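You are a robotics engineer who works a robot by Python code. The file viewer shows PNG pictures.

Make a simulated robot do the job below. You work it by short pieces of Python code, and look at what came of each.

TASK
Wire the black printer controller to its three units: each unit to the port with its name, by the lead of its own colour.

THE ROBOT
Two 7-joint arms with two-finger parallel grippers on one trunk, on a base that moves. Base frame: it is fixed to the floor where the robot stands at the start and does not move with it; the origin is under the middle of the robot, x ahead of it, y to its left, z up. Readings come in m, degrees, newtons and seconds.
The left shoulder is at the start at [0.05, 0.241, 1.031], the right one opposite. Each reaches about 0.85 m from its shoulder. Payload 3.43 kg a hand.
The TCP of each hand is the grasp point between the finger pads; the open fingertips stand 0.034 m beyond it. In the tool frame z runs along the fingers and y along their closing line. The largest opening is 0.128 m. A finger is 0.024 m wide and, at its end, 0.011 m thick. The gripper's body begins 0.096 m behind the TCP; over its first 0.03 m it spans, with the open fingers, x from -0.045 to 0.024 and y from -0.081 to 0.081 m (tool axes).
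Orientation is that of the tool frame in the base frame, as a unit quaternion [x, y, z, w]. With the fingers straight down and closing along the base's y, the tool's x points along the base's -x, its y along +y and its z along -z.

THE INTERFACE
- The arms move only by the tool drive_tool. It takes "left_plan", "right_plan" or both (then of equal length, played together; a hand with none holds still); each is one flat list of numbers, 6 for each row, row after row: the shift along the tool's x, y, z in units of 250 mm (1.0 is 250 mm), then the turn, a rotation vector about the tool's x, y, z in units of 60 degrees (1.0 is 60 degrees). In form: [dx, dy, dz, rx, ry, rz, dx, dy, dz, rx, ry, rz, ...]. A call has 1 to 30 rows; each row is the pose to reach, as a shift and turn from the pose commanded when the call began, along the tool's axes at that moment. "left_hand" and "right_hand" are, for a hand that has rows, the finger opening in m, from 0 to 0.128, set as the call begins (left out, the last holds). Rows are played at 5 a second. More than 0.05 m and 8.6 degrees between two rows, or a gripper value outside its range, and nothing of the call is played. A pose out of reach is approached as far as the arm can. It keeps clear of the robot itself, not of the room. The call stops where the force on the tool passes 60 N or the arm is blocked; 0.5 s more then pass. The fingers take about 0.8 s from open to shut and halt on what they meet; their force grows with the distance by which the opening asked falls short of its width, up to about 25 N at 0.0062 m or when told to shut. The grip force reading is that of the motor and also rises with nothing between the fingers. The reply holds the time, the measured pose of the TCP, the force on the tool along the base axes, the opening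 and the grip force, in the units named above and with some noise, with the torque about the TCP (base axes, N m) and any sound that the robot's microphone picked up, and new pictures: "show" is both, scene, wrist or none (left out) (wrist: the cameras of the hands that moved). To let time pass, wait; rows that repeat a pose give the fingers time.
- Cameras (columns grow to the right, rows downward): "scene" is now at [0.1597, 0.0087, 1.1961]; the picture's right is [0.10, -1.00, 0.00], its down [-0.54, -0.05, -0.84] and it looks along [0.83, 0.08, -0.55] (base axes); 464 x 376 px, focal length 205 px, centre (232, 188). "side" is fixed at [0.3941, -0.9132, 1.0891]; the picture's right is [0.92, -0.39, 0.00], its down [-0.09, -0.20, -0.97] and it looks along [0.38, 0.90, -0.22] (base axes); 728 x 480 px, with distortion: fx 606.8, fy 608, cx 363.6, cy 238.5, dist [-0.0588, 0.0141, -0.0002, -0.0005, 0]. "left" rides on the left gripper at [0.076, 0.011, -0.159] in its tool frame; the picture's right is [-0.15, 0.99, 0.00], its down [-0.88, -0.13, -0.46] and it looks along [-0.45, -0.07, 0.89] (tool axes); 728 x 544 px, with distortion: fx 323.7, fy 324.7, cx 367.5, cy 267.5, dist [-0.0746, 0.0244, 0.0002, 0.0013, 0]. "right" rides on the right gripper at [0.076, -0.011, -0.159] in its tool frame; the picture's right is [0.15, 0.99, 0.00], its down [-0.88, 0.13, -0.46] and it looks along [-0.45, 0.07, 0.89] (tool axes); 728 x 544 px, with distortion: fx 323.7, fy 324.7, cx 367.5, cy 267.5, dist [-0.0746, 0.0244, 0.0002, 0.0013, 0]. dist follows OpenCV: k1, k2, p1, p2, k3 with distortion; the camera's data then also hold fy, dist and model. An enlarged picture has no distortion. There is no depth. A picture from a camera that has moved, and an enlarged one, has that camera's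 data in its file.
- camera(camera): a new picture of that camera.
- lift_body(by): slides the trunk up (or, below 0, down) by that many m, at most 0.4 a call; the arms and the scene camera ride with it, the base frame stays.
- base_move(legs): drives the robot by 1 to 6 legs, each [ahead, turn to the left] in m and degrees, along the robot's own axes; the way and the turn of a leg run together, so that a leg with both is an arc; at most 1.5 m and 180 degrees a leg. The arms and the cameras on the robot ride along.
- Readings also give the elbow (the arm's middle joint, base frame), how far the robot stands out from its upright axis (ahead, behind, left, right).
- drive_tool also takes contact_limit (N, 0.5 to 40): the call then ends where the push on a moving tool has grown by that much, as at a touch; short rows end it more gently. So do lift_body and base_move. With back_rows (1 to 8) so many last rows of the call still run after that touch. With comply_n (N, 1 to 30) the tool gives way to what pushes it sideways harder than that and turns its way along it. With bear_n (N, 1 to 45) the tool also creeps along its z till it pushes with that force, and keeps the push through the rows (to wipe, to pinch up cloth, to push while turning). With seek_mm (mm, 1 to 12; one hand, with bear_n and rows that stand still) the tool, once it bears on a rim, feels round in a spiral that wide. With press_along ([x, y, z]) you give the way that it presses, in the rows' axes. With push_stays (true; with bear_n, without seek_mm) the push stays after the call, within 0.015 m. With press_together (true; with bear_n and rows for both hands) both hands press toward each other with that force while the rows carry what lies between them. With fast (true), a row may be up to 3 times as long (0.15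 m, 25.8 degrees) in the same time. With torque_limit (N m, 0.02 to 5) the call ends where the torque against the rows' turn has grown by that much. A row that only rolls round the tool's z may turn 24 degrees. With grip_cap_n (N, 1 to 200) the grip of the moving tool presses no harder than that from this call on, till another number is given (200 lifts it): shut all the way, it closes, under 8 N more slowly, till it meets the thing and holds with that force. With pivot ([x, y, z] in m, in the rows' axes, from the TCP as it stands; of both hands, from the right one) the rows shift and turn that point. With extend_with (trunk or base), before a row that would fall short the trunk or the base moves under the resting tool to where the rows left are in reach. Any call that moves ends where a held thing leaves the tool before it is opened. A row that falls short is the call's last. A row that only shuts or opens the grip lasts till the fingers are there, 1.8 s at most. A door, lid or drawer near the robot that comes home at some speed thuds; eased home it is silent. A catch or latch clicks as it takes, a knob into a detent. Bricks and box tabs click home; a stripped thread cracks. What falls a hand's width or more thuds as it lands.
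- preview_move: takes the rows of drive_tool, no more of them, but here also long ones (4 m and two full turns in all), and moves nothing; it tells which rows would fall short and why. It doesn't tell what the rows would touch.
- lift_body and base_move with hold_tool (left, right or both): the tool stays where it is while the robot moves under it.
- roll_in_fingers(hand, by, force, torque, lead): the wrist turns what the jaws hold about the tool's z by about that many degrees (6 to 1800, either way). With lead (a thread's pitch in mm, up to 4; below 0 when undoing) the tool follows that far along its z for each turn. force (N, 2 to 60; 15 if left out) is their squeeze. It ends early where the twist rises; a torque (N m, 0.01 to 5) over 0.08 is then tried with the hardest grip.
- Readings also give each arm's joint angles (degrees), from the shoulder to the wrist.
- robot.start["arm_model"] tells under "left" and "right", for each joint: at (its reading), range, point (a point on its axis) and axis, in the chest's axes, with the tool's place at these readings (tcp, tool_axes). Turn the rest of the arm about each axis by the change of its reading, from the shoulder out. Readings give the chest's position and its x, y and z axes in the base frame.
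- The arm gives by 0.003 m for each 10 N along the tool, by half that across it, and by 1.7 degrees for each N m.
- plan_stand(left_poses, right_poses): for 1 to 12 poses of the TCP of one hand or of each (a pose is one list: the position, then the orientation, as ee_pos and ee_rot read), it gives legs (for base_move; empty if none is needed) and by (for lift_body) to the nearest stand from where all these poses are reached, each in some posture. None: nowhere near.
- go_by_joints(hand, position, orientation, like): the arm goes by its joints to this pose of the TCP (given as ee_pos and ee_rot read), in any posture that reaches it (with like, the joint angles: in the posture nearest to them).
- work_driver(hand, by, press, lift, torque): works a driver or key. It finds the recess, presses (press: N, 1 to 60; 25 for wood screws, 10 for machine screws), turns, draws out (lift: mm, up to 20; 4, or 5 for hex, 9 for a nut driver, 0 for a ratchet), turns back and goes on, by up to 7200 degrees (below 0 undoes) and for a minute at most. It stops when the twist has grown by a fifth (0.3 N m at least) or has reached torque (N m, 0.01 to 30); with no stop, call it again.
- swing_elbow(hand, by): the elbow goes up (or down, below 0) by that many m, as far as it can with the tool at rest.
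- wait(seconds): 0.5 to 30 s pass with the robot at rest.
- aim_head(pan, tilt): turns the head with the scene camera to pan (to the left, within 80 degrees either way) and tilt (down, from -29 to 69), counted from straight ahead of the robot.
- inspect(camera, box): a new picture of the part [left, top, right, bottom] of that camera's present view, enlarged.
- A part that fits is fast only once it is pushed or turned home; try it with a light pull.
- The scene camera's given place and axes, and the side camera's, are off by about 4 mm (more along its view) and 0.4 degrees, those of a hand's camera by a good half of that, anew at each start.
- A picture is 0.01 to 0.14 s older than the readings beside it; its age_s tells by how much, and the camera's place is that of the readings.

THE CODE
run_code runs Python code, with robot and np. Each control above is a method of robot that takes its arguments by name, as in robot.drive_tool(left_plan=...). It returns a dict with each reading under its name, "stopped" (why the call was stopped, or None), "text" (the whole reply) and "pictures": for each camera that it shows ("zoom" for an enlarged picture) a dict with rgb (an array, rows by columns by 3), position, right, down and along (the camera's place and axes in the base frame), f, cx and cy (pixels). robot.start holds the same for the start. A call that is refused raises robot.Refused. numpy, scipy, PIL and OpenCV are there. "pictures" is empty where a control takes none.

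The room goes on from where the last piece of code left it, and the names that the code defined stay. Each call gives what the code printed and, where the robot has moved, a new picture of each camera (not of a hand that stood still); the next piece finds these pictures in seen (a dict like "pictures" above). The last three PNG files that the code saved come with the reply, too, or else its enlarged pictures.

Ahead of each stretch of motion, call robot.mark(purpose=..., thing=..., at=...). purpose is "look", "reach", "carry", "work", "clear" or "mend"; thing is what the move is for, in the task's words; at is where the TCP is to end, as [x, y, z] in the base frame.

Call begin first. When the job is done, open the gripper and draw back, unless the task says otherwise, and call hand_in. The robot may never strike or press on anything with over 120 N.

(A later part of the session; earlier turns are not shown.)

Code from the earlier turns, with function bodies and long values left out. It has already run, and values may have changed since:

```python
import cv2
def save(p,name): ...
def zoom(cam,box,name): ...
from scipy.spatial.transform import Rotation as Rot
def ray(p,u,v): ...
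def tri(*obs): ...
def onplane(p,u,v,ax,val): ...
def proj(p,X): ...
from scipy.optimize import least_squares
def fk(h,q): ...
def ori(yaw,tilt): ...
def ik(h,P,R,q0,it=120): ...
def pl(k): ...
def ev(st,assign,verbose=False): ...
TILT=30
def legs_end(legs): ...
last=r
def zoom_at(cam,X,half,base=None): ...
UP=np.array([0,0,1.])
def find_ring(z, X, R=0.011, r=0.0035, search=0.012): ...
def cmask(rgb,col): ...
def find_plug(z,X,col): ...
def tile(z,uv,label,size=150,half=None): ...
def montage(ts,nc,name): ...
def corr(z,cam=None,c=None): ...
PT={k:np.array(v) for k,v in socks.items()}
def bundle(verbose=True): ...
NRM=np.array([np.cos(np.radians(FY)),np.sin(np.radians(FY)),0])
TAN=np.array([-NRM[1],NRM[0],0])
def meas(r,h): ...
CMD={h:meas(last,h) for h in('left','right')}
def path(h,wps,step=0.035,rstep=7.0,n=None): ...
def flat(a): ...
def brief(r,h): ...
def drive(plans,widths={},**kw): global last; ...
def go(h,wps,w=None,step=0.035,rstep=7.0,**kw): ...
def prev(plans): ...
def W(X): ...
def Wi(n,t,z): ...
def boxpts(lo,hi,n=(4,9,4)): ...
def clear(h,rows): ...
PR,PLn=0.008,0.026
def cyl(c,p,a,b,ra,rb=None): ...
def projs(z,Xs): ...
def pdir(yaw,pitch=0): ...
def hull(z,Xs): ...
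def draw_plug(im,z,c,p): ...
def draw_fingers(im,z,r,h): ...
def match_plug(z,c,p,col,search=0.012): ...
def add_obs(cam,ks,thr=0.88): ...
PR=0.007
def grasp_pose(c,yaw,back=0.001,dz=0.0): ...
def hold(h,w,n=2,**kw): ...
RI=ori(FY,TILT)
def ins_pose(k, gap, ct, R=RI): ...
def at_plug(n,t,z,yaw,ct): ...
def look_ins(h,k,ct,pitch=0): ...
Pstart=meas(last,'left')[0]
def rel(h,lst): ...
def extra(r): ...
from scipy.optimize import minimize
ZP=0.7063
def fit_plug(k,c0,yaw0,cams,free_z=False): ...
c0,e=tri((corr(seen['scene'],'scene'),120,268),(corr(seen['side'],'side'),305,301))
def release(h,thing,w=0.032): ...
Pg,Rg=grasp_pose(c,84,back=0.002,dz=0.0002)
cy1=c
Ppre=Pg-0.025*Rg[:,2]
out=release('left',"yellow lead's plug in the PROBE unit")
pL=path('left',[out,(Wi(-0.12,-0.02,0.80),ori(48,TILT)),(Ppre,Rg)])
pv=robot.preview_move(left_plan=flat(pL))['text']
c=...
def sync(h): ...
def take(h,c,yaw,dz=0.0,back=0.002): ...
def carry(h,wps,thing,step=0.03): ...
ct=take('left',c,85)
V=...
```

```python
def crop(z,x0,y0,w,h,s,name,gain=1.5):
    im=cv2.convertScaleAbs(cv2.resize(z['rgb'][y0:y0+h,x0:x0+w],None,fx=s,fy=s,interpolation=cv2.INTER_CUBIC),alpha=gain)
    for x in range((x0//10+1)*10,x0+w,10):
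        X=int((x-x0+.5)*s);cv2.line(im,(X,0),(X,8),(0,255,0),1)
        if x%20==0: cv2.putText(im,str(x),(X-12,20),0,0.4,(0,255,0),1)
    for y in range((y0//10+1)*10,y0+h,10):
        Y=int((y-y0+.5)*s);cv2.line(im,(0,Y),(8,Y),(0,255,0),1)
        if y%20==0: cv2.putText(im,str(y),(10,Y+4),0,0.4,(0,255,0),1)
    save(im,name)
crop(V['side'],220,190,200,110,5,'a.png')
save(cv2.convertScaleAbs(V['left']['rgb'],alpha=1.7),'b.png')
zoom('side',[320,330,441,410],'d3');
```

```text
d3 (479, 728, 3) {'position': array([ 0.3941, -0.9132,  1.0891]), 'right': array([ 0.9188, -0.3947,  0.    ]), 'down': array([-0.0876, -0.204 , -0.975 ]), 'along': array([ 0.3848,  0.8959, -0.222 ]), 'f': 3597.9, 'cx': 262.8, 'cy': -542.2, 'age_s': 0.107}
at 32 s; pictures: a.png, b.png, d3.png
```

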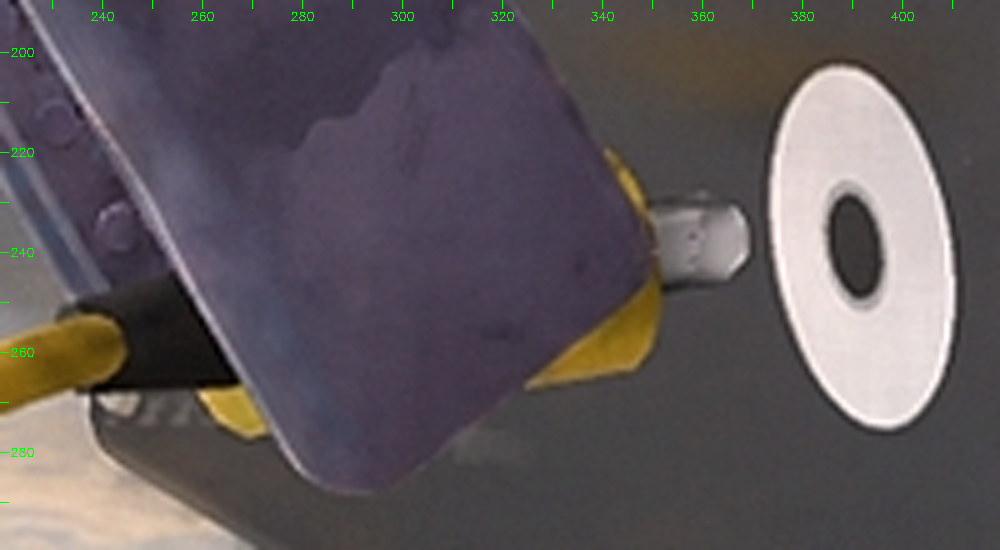

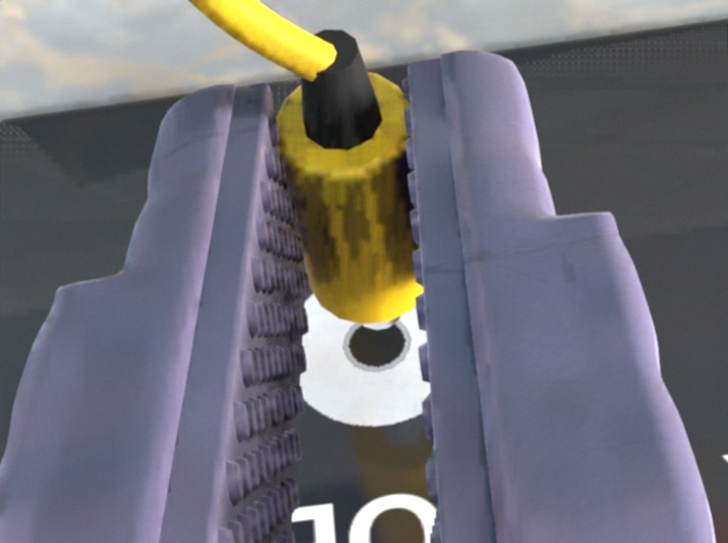

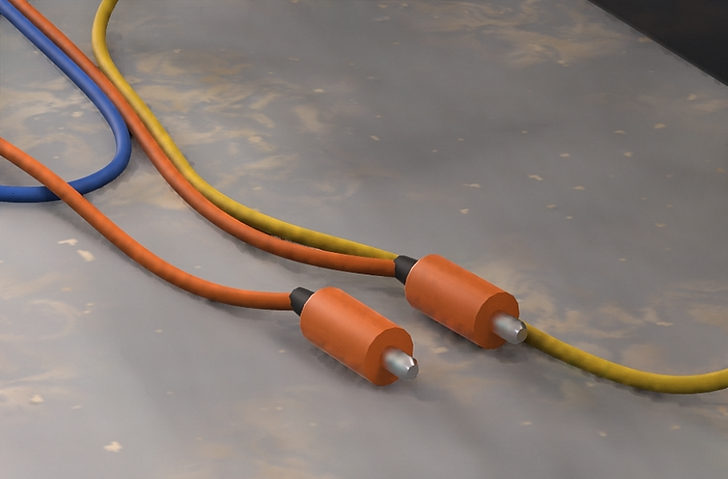

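```python
Xh,e=tri((V['left'],377,343),(V['side'],391,238.5));print('hole',W(Xh),e)
Xn,e=tri((V['left'],335,51),(V['side'],238,259.5));print('neck end',W(Xn),e)
Xt,e=tri((V['left'],378,313),(V['side'],367.5,237));print('tip',W(Xt),e)
d=W(Xt)-W(Xn);print(d,np.degrees(np.arctan2(d[1:],d[0])))
print('pitch of tool',np.degrees(np.arcsin((meas(last,'left')[1]@RI.T@NRM)[2])))
```

```text
hole [-0.0015 -0.0024  0.745 ] [np.float64(0.4), np.float64(0.4)]
neck end [-0.0535 -0.0005  0.7455] [np.float64(0.6), np.float64(0.6)]
tip [-0.0093 -0.0015  0.7462] [np.float64(0.6), np.float64(0.6)]
[ 0.0442 -0.0009  0.0008] [-1.221   0.9994]
pitch of tool 0.5165290500266726
at 32 s; pictures: none, as the robot has not moved
```

```python
def insert(h,gap,dt,dz,thing):
    global Pstart
    Pstart=meas(last,h)[0];D=gap+0.0095
    robot.mark(purpose="work",thing=thing,at=flat(Pstart+D*NRM+dt*TAN+dz*UP))
    lst=[(gap*0.35,dt*0.7,dz*0.7),(gap*0.75,dt,dz)]+[(a,dt,dz) for a in np.linspace(gap+0.0005,D+0.005,6)]
    r=drive({h:rel(h,lst)},contact_limit=17);d=W(r[h+'_ee_pos'])-W(Pstart);print('went',d,'of',D,'heard',r.get('heard'))
    return r.get('heard') is not None and 'snap' in r['heard']
def tug(h):
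    P0=meas(last,h)[0];e=(CMD[h][0]-P0)@NRM;a=-(e+0.002)
    r=drive({h:rel(h,[(a*0.65,0,0),(a,0,0)])});print('tug moved',W(r[h+'_ee_pos'])-W(P0),'heard',r.get('heard'))
if insert('left',0.0078,-0.0007,-0.0013,"yellow lead's plug into the controller's PROBE port"): tug('left')
V=look_ins('left','cPRO',ct)
```

```text
left t 33.8 stop: None | pos [0.841  0.0275 0.7739] F [-8.5, 1.3, 1.2] w 0.0126 g 25.1 q [102.4, 40.4, -115.9, 100.0, 66.3, -61.2, 77.2]
   err mm [-4.1 -0.   1.3] deg 0.72
went [ 0.0175 -0.0005  0.0004] of 0.0173 heard snap
left t 34.3 stop: None | pos [0.8408 0.0274 0.7735] F [2.2, 1.8, -1.0] w 0.0126 g 25.2 q [102.3, 40.7, -116.0, 100.8, 64.9, -61.2, 78.3]
   err mm [1.8 0.3 0.9] deg 0.14
tug moved [-0.0002 -0.0001 -0.0004] heard None
at 34 s; pictures: scene, left, side, left_i.png, side_i.png
```

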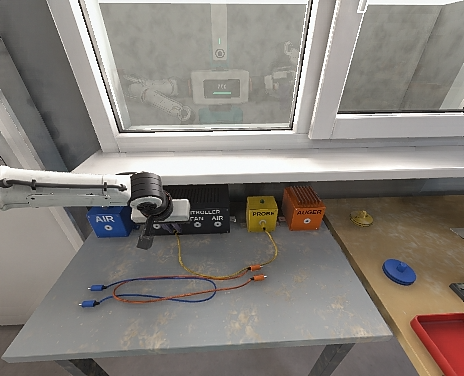

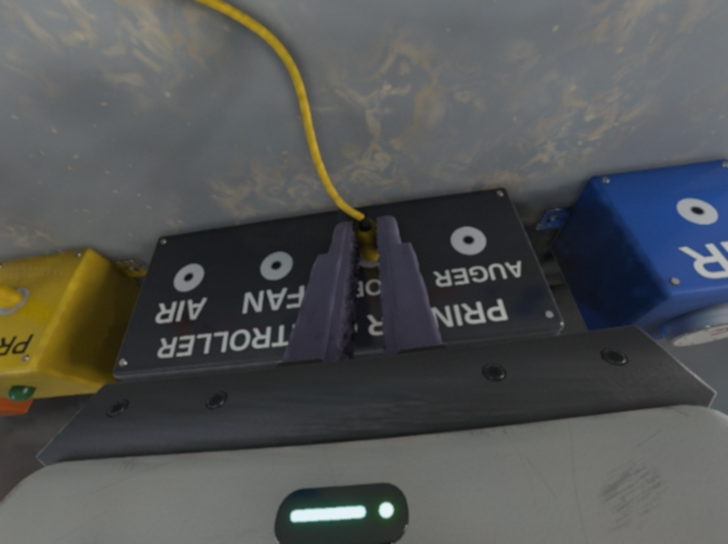

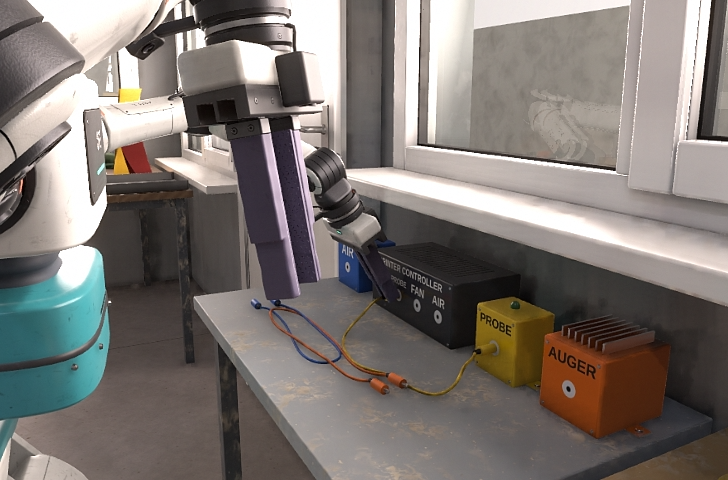

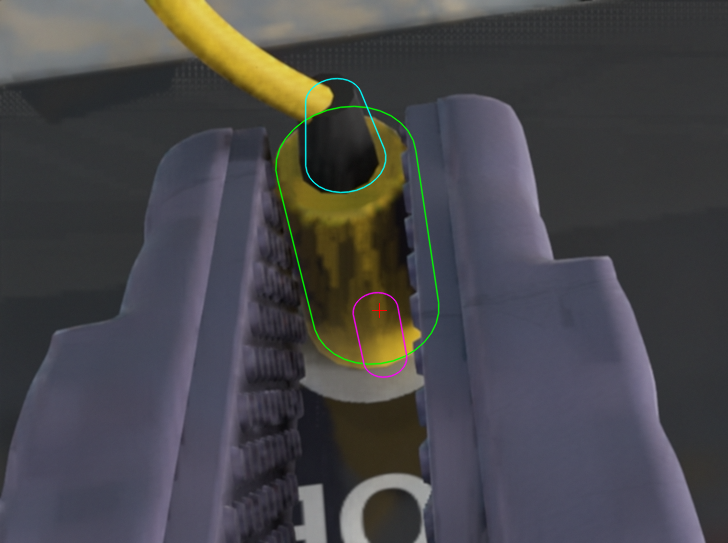

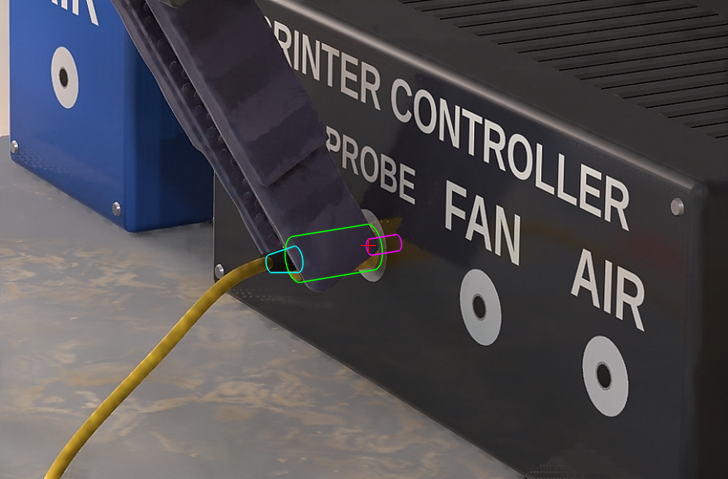

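```python
co2,yo2=fit_plug('o2',PT['o2']+[-0.004,0,0],-86,['scene','side','right'])
zoom('scene',[208,235,285,297],'s8');zoom('right',[580,110,728,220],'r8');
```

```text
o2 [ 0.7528 -0.2097  0.7063] yaw -76.1 score 347
s8 (376, 464, 3) {'position': array([ 0.4044, -0.1519,  1.1946]), 'right': array([ 0.0218, -0.9998,  0.0001]), 'down': array([-0.5456, -0.012 , -0.8379]), 'along': array([ 0.8377,  0.0182, -0.5458]), 'f': 1233.2, 'cx': 144.6, 'cy': -282.0, 'age_s': 0.099}
r8 (543, 728, 3) {'position': array([ 0.4343, -0.4247,  1.1262]), 'right': array([ 0.5278,  0.8491, -0.021 ]), 'down': array([ 0.6854, -0.4112,  0.601 ]), 'along': array([ 0.5017, -0.3316, -0.799 ]), 'f': 1455.7, 'cx': -982.7, 'cy': 754.2, 'age_s': 0.094}
at 34 s; pictures: fit.png, s8.png, r8.png
```

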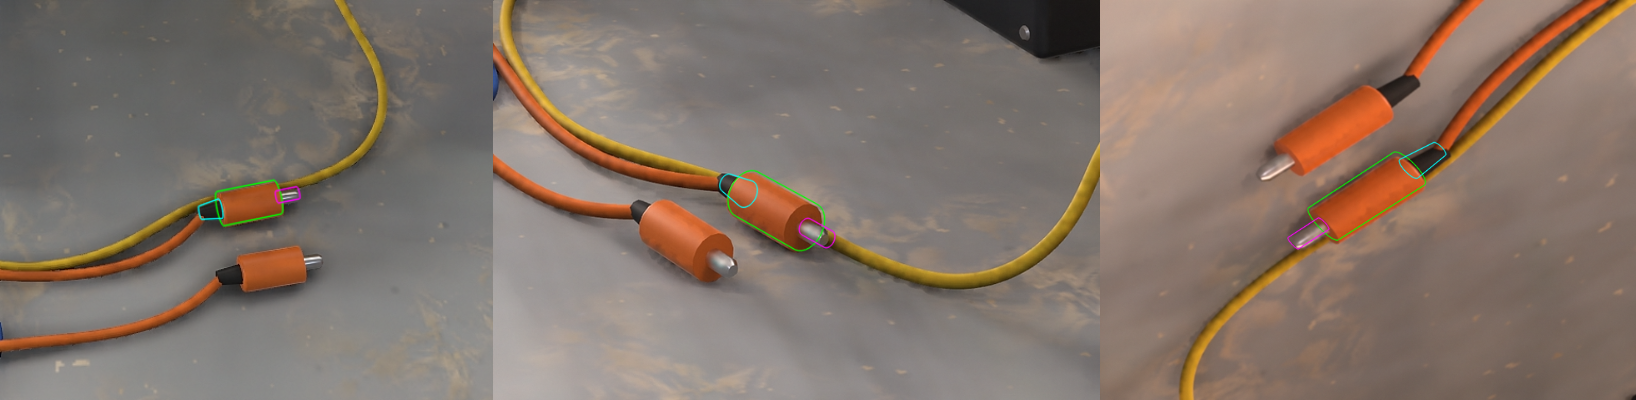

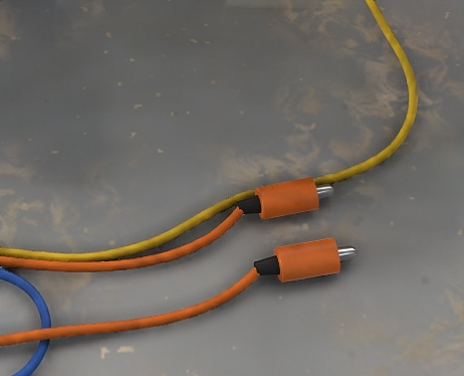

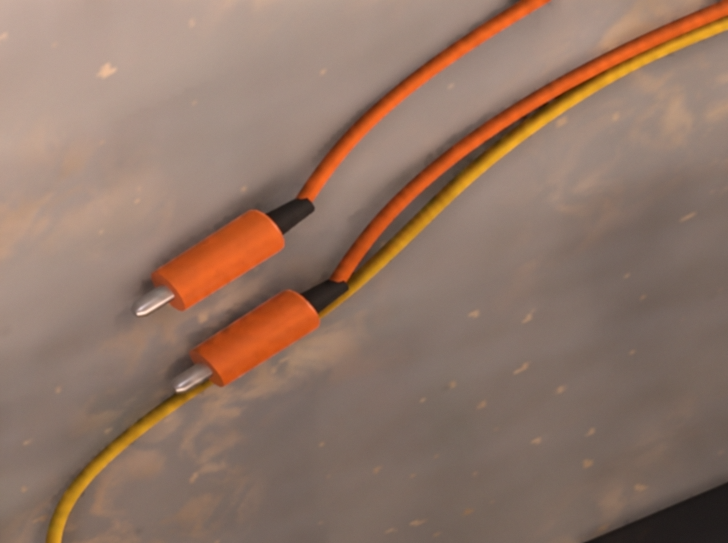

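```python
def grasp_rolled(c,yaw,roll,depth,back):
    # depth: how far the finger's lowest corner reaches past the plug's axis
    p=pdir(yaw);Q=Rot.from_rotvec(p*np.radians(roll)).as_matrix();R=Q@ori(yaw,TILT)
    tip=np.array(c)-back*p+Q@UP*(0.006-depth)
    return tip-0.034*R[:,2],R
Pg,Rg=grasp_rolled(co2,-77,7,0.0042,0.001);print(Pg,Rg[:,2])
assert Rg[0,2]>ori(-77,TILT)[0,2]
out=release('left',"yellow lead's plug in the PROBE port")
sync('left')
pL=path('left',[out,(Wi(-0.115,-0.11,0.80),ori(-42,TILT)),(Pg-0.025*Rg[:,2],Rg)]);clear('left',pL)
pv=robot.preview_move(left_plan=flat(pL))['text'];print(pv)
if pv.startswith('every'):
    robot.mark(purpose="reach",thing="orange lead's plug",at=flat(Pg))
    r=drive(dict(left=pL),dict(left=0.022))
    co2,yo2=fit_plug('o2',co2,-76,['left','side'])
    save(zoom_at('side',PT['cPRO']-0.015*NRM,0.03),'a.png')
```

```text
[ 0.7451 -0.193   0.7373] [ 0.2153 -0.4634 -0.8596]
left t 35.1 stop: None | pos [0.8397 0.0254 0.774 ] F [-0.2, -0.6, -0.1] w 0.0318 g 0.1 q [102.4, 40.9, -115.9, 101.1, 64.9, -61.1, 78.0]
   err mm [ 0.7 -1.7  1.4] deg 0.38
clearances {('body', 'sill'): (0.037, 10), ('block', 'sill'): (0.028, 0), ('neck', 'sill'): (0.047, 0)} of 16
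every row is in reach
left t 38.8 stop: None | pos [ 0.7386 -0.1793  0.7591] F [0.0, 0.1, -0.7] w 0.0218 g 0.0 q [98.8, 28.5, -113.7, 102.6, 84.9, -39.1, 2.3]
   err mm [-1.1  2.1  0.3] deg 0.4
o2 [ 0.7519 -0.212   0.7063] yaw -76.8 score 283
at 39 s; pictures: scene, left, side, fit.png, a.png
```

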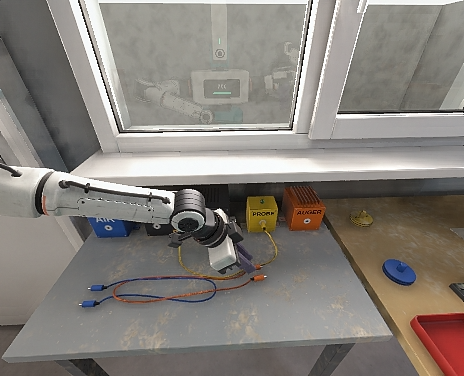

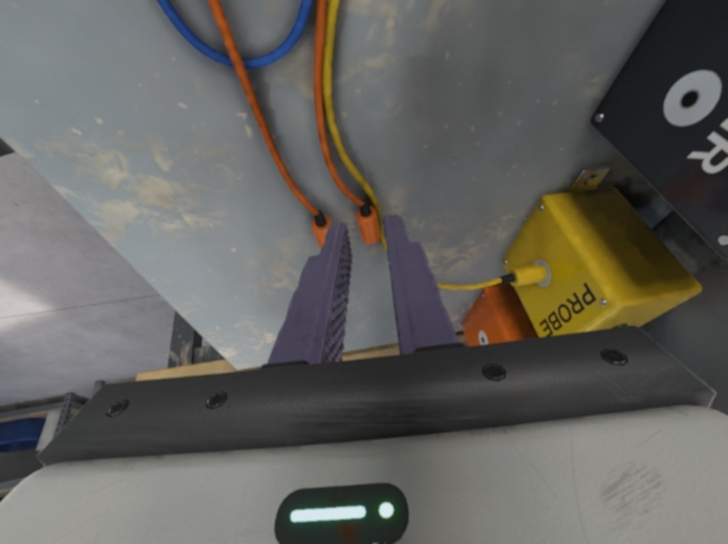

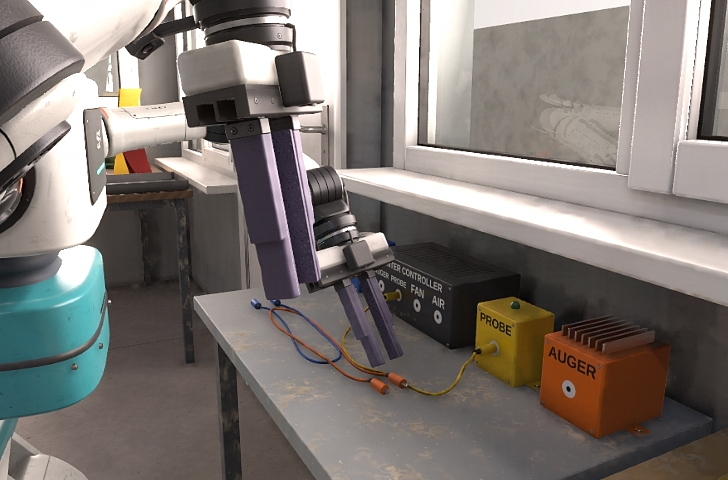

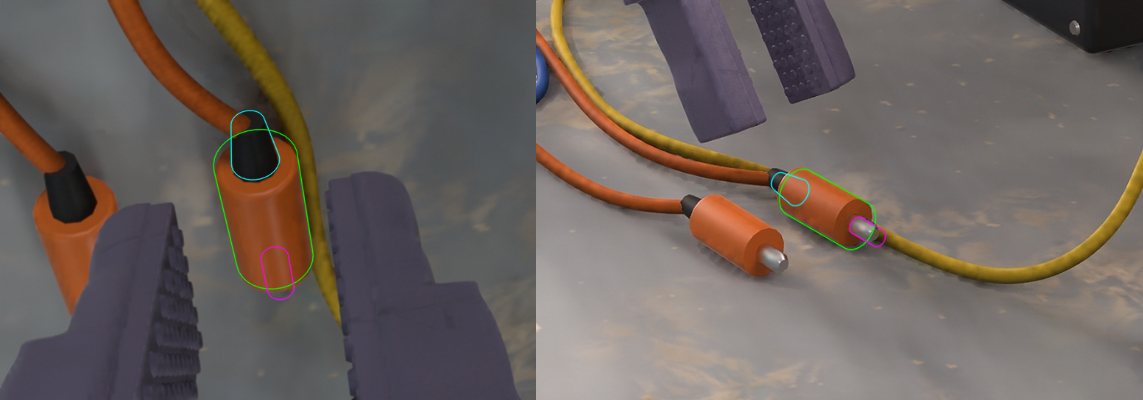

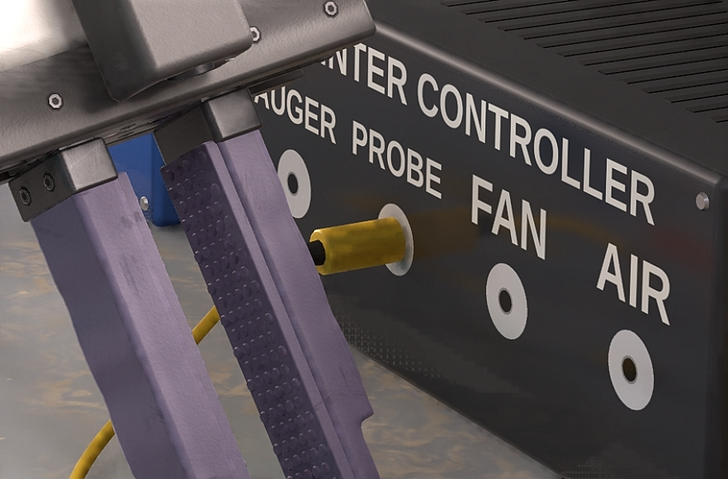

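```python
cf,yf=fit_plug('o2',co2,-76,['left','side'],free_z=True)
c=np.array([cf[0],cf[1],0.7066])
Pg,Rg=grasp_rolled(c,-77,7,0.0044,0.001)
sync('left');r=go('left',[(Pg,Rg)],step=0.008,contact_limit=3)
def look_grip(h,c):
    for cam in(h,'side'):
        z=zoom_at(cam,c,0.028);im=z['rgb'].copy();save(im,cam+'_i.png')
look_grip('left',c)
```

```text
o2 [ 0.7517 -0.2116  0.707 ] yaw -76.9 score 289
left t 40.8 stop: stopped in row 5 (left hand): the force on the tool changed by as much as was asked; the commanded pose now lies on the row's line, as far along as the tool got | pos [ 0.7451 -0.1945  0.7387] F [-0.1, -0.4, 0.7] w 0.0218 g 0.1 q [95.7, 25.3, -113.8, 98.6, 83.0, -37.9, 2.8]
   err mm [1.2 0.4 1.3] deg 0.31
at 41 s; pictures: scene, left, side, fit.png, left_i.png, side_i.png
```

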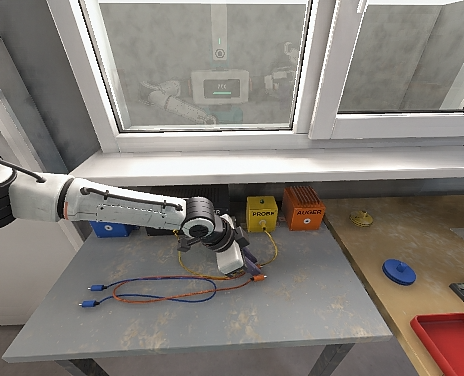

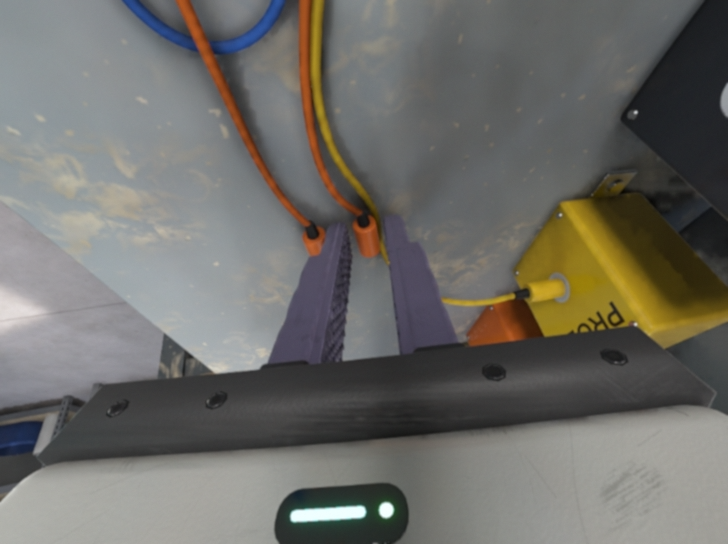

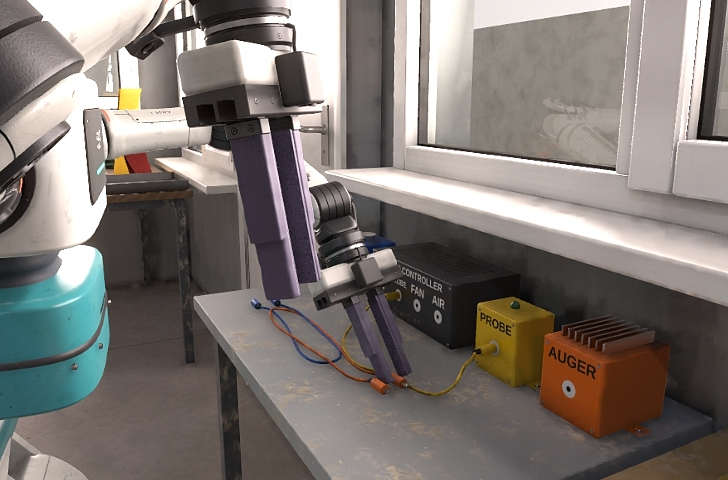

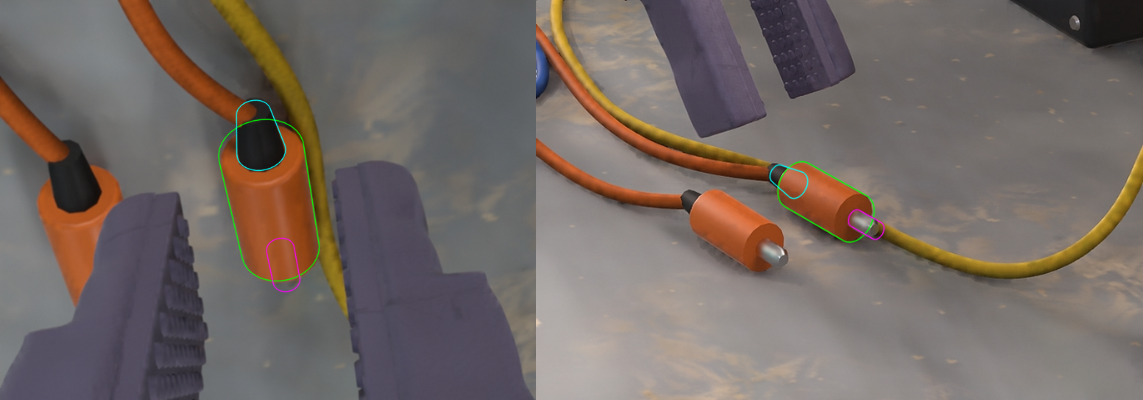

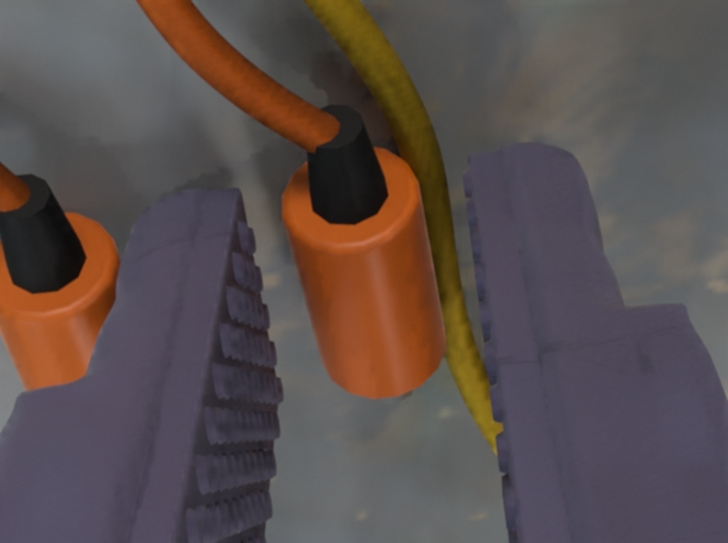

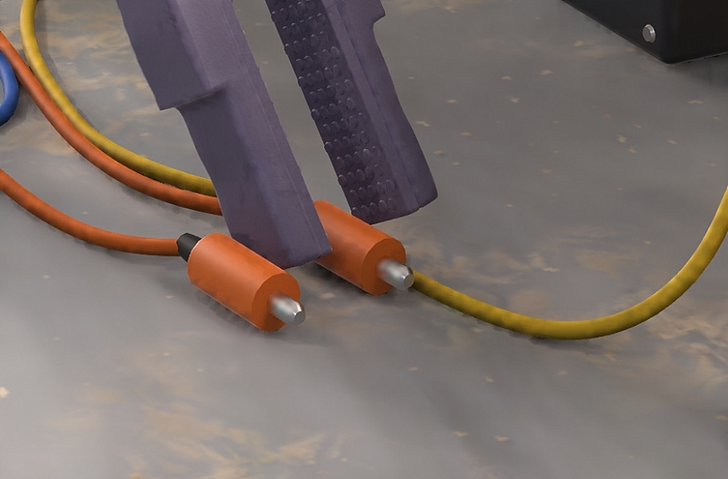

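```python
r=hold('left',0.0,1);look_grip('left',c)
P,R=meas(r,'left');ct=(cf-P)@R;print(ct);ct[1]=0
```

```text
left t 41.6 stop: None | pos [ 0.745  -0.1945  0.7388] F [-0.4, -0.1, 0.2] w 0.013 g 24.6 q [95.6, 25.3, -113.8, 98.6, 83.0, -37.9, 2.8]
   err mm [-0.1  0.   0.1] deg 0.0
[ 0.0004 -0.0012  0.0367]
at 42 s; pictures: scene, left, side, left_i.png, side_i.png
```

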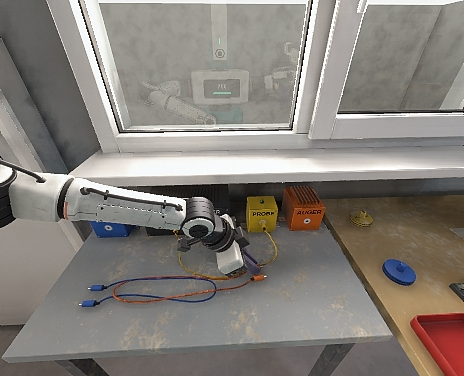

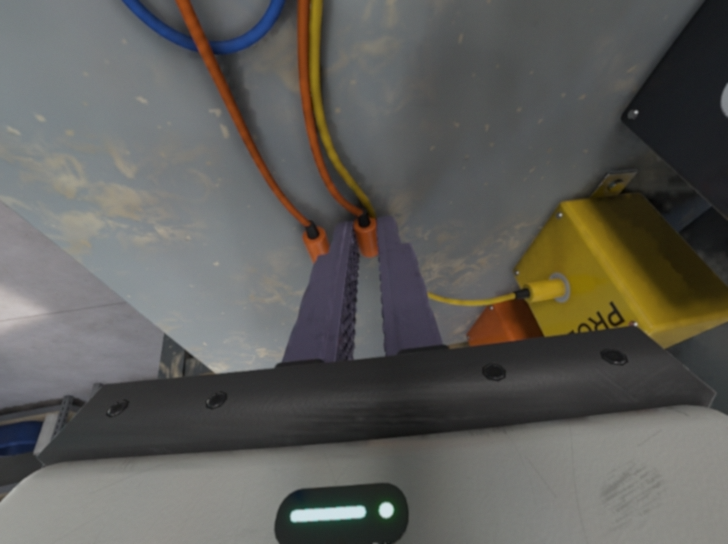

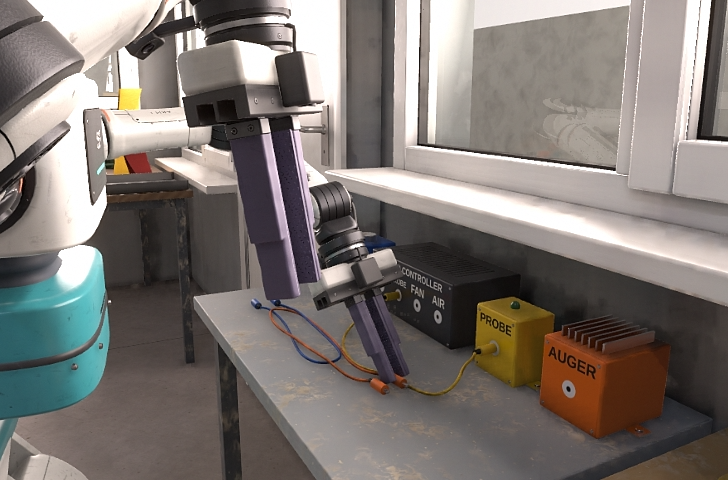

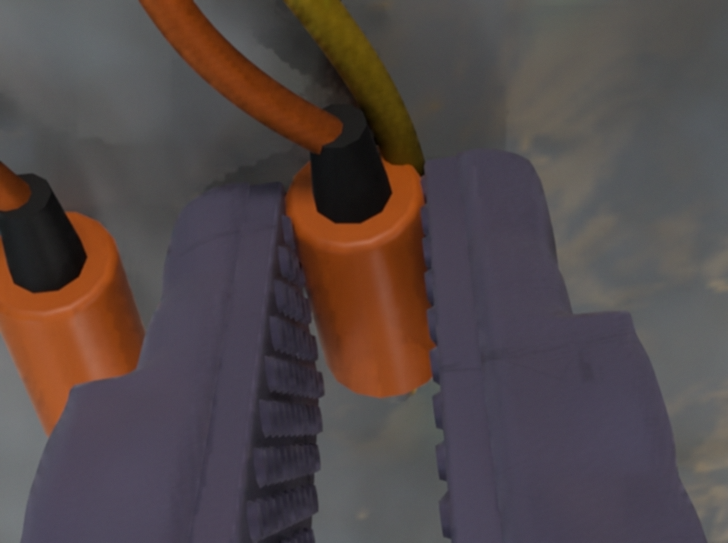

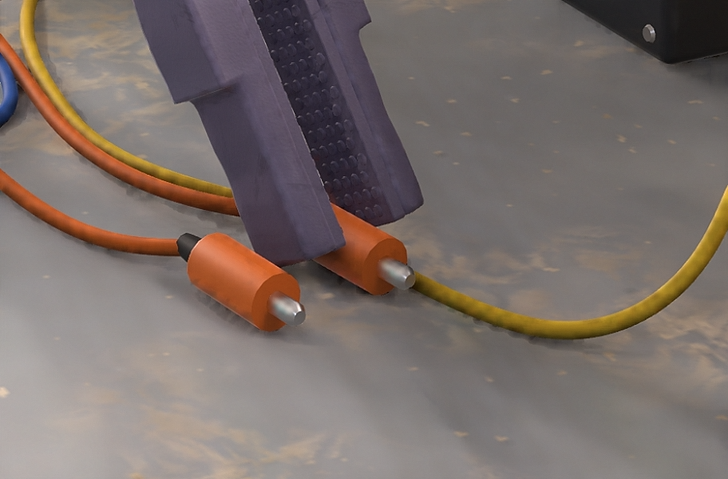

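```python
tg=ins_pose('cAUG',0.008,ct)
robot.mark(purpose="carry",thing="orange lead's plug to the controller's AUGER port",at=flat(tg[0]))
P,R=CMD['left'];r=go('left',[(P+0.028*UP+0.006*TAN,R)],step=0.014)
P,R=meas(r,'left');look_grip('left',P+R@ct-0.006*UP)
```

```text
left t 42.7 stop: None | pos [ 0.7436 -0.1886  0.7631] F [0.3, 0.1, -0.2] w 0.0129 g 24.7 q [98.2, 27.2, -111.9, 100.7, 86.0, -40.6, 1.5]
   err mm [-1.1 -0.1 -3.6] deg 0.0
at 43 s; pictures: scene, left, side, left_i.png, side_i.png
```

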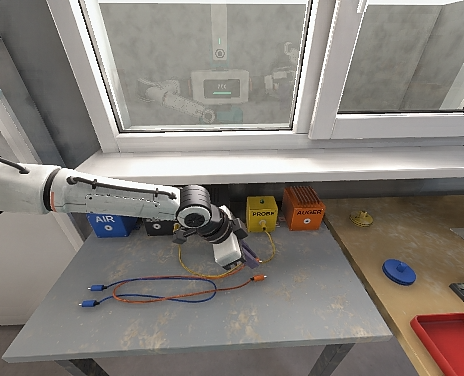

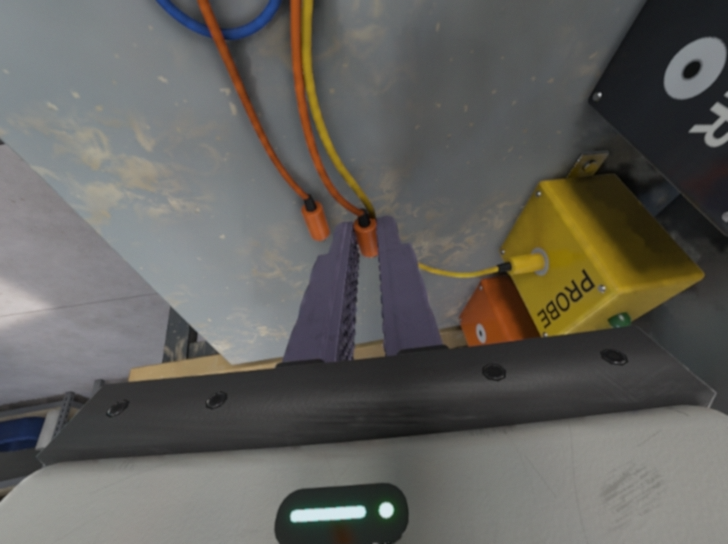

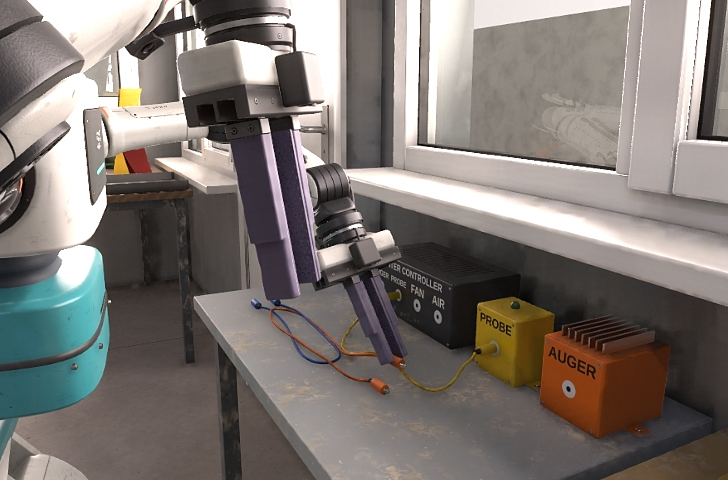

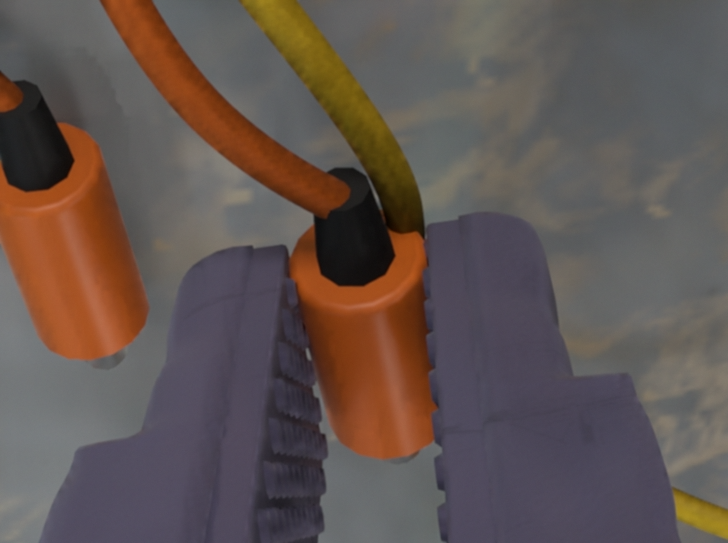

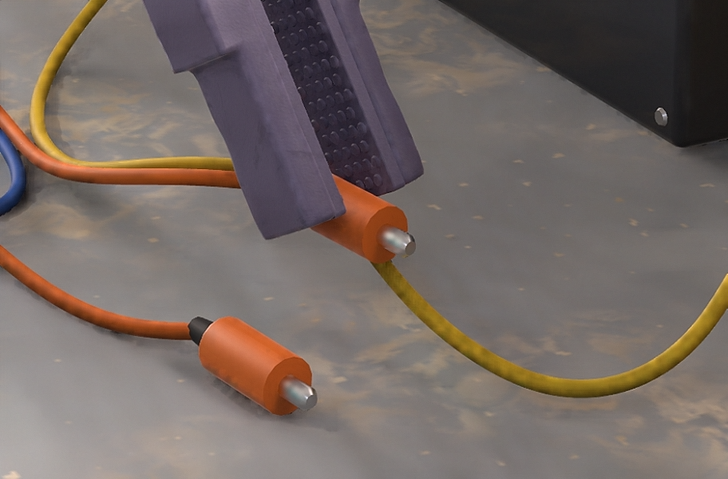

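```python
R=CMD['left'][1];CMD['left']=(CMD['left'][0]+[-0.0005,0,-0.0018],R)
Pd=np.array([0.745,-0.1945,0.7384])+0.042*NRM+0.006*TAN
robot.mark(purpose="mend",thing="orange lead's plug, to free it from the yellow lead",at=flat(Pd))
p=path('left',[(Pd+0.012*UP-0.006*NRM,R),(Pd,R)],step=0.012);clear('left',p)
r=drive(dict(left=p),contact_limit=3)
if r['left_ee_pos'][2]<0.7405: r=hold('left',0.019,1)
P,R=meas(r,'left');look_grip('left',P+R@ct)
```

```text
clearances {('body', 'sill'): (0.022, 3), ('wrist', 'sill'): (0.037, 5), ('body', 'ctrl'): (0.04, 5)} of 6
left t 45.3 stop: None | pos [ 0.7858 -0.1874  0.7404] F [0.1, 0.2, 0.8] w 0.0131 g 25.2 q [93.1, 24.5, -110.9, 89.0, 91.6, -39.4, -10.3]
   err mm [-0.7 -1.7  2. ] deg 0.19
left t 46.2 stop: None | pos [ 0.7862 -0.1873  0.7398] F [0.1, 0.6, -0.3] w 0.019 g 0.2 q [93.1, 24.5, -110.9, 88.8, 91.6, -39.6, -10.5]
   err mm [-0.3 -1.6  1.4] deg 0.11
at 46 s; pictures: scene, left, side, left_i.png, side_i.png
```

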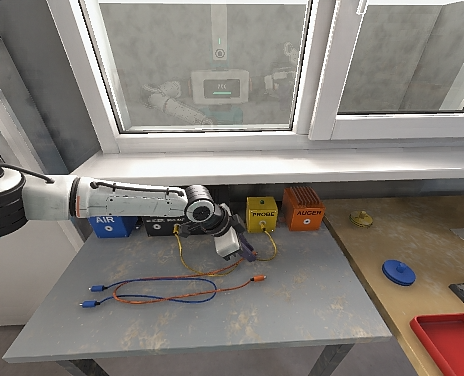

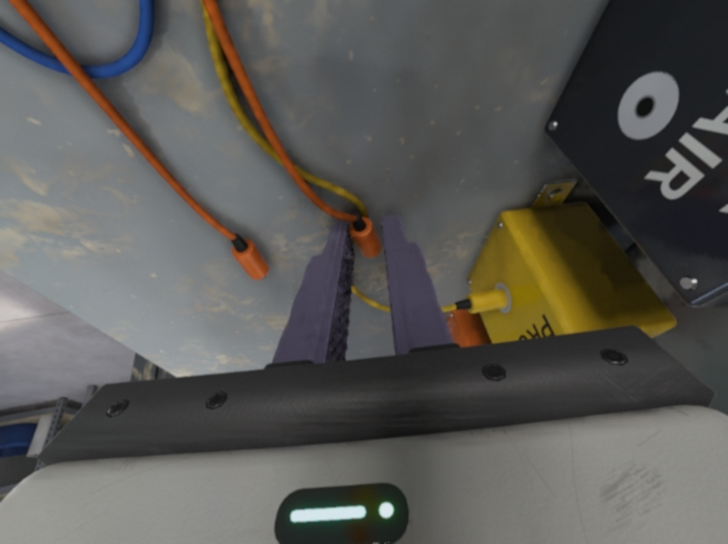

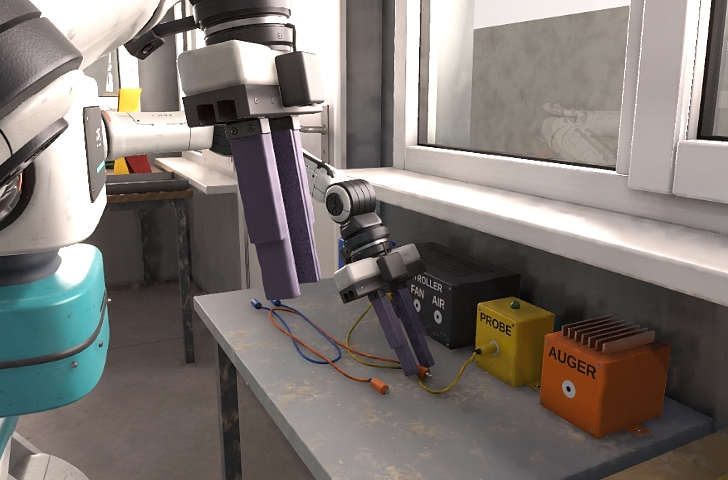

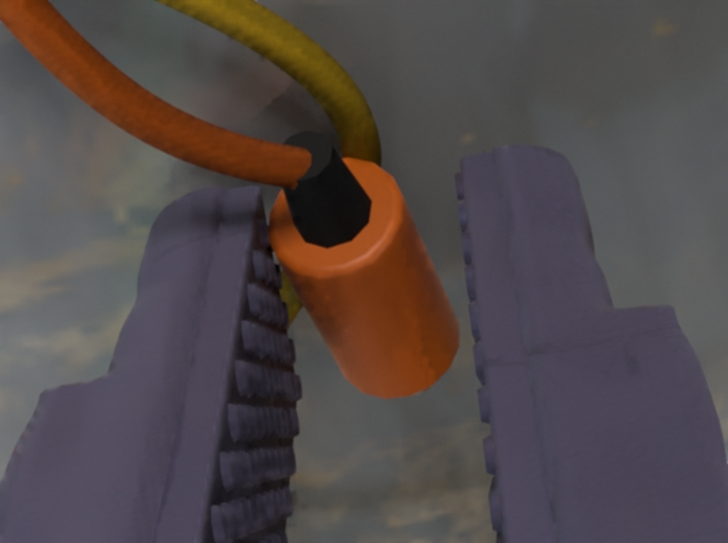

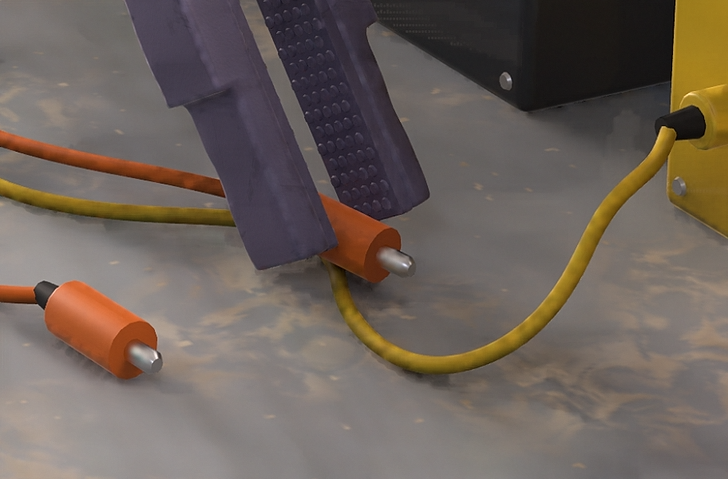

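```python
r=hold('left',0.0,1)
P,R=meas(r,'left');save(zoom_at('left',P+R@ct,0.028),'a.png')
if 0.0115<r['left_width']<0.0142:
    robot.mark(purpose="carry",thing="orange lead's plug to the controller's AUGER port",at=flat(tg[0]))
    P,R=CMD['left'];r=go('left',[(P+0.028*UP+0.01*TAN-0.006*NRM,Rot.from_euler('z',5,degrees=True).as_matrix()@R)],step=0.014)
P,R=meas(r,'left');look_grip('left',P+R@ct-0.004*UP)
```

```text
left t 47.0 stop: None | pos [ 0.7863 -0.1874  0.7399] F [-1.0, 0.2, 0.3] w 0.0129 g 24.8 q [93.1, 24.5, -110.9, 88.8, 91.7, -39.6, -10.5]
   err mm [-0.2 -1.7  1.5] deg 0.0
left t 48.1 stop: None | pos [ 0.7791 -0.1747  0.7676] F [-0.1, -0.3, 0.4] w 0.0129 g 24.1 q [97.4, 27.3, -111.2, 95.3, 87.4, -41.3, 0.4]
   err mm [-0.7  1.4  1.2] deg 0.22
at 48 s; pictures: scene, left, side, a.png, left_i.png, side_i.png
```

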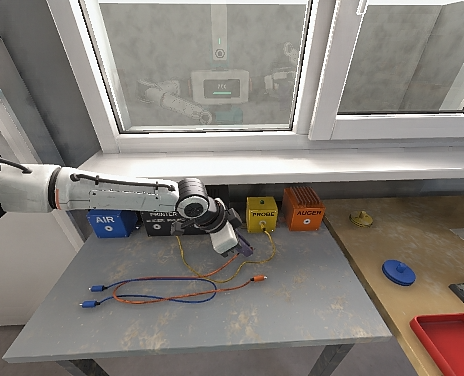

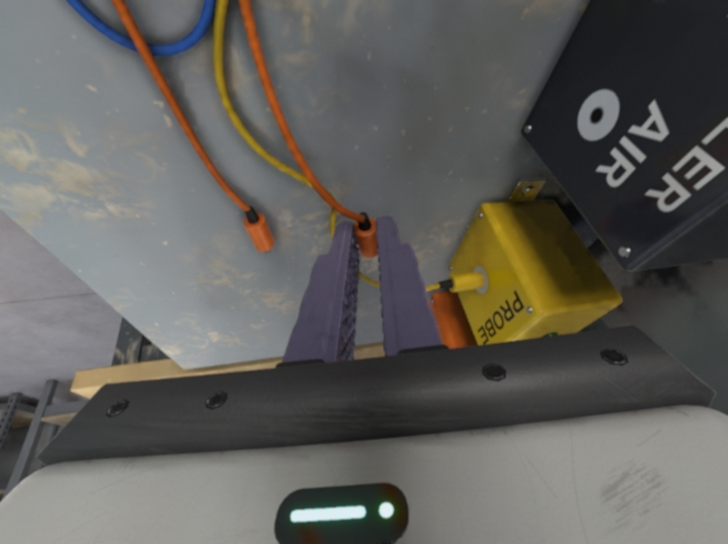

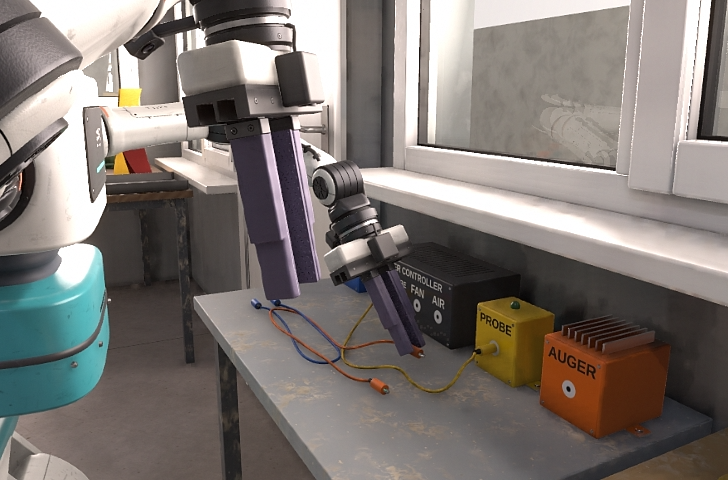

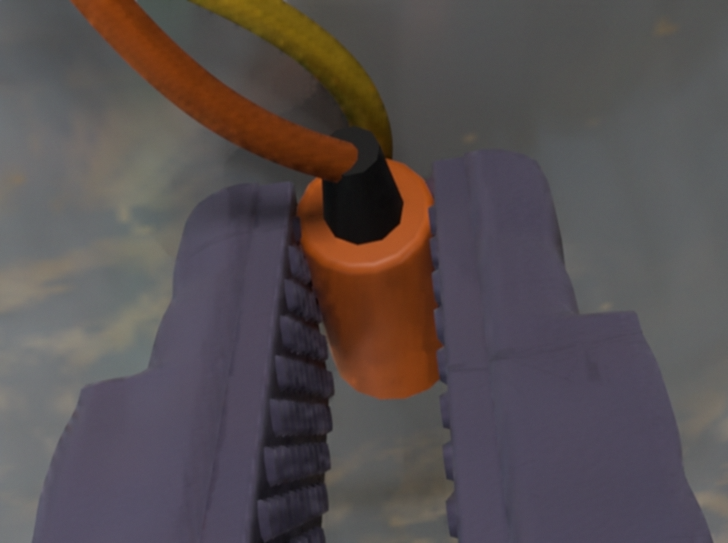

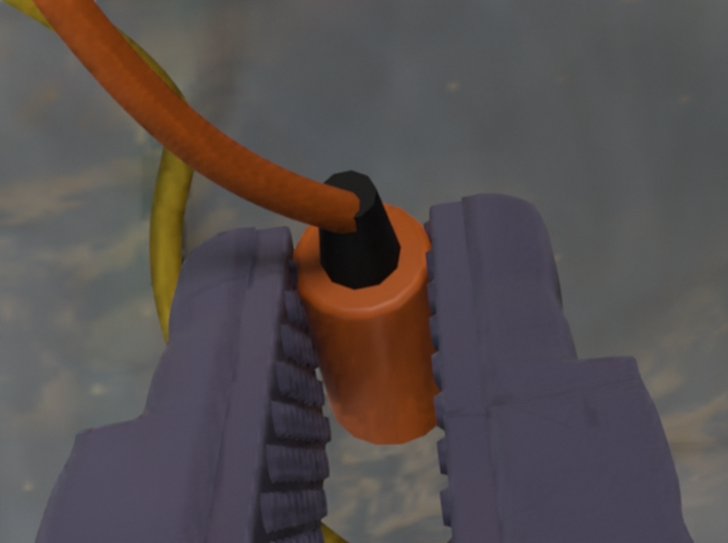

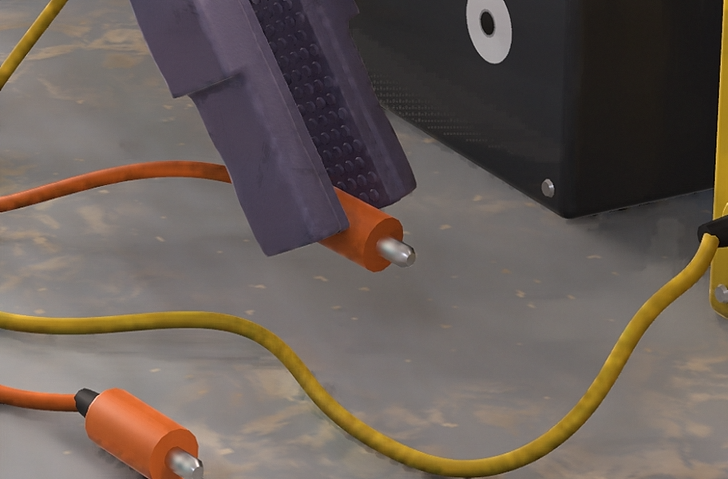

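```python
P,R=meas(last,'left');a=corr(zoom_at('left',P+R@ct-0.004*UP,0.028));b=corr(zoom_at('side',P+R@ct-0.004*UP,0.028))
PLn=0.025
def f(v):
    c=v[:3];p=pdir(v[3],v[4])
    return np.r_[proj(a,c-0.0225*p)-[351,195],proj(a,c-0.0125*p)-[362,257],projs(a,cyl(c,p,0,0.0125,0.0068))[:,1].max()-443,proj(a,c+0.0125*p)[0]-384,proj(b,c+0.022*p)-[410,258],proj(b,c+0.0125*p)-[384,245]]
s=least_squares(f,np.r_[P+R@ct,-72,-5],x_scale=[.001,.001,.001,1,1]);print(s.x,s.fun)
c=s.x[:3];p=pdir(*s.x[3:]);print('ct',(c-P)@R,'p tool',p@R,'tilt',np.degrees(np.arctan2((p@R)[2],-(p@R)[0])))
im=a['rgb'].copy();draw_plug(im,a,c,p);save(im,'a.png');im=b['rgb'].copy();draw_plug(im,b,c,p);draw_fingers(im,b,last,'left');save(im,'b.png')
```

```text
[  0.7878  -0.1918   0.7382 -73.4517  -4.5565] [ 0.3258  0.009  -0.3787 -0.1483 -0.1033 -0.3829  1.4914  0.8538 -0.6182 -1.5051]
ct [-0.0014 -0.0005  0.0351] p tool [-0.8217 -0.0308  0.5691] tilt 34.70564175973903
at 48 s; pictures: a.png, b.png
```

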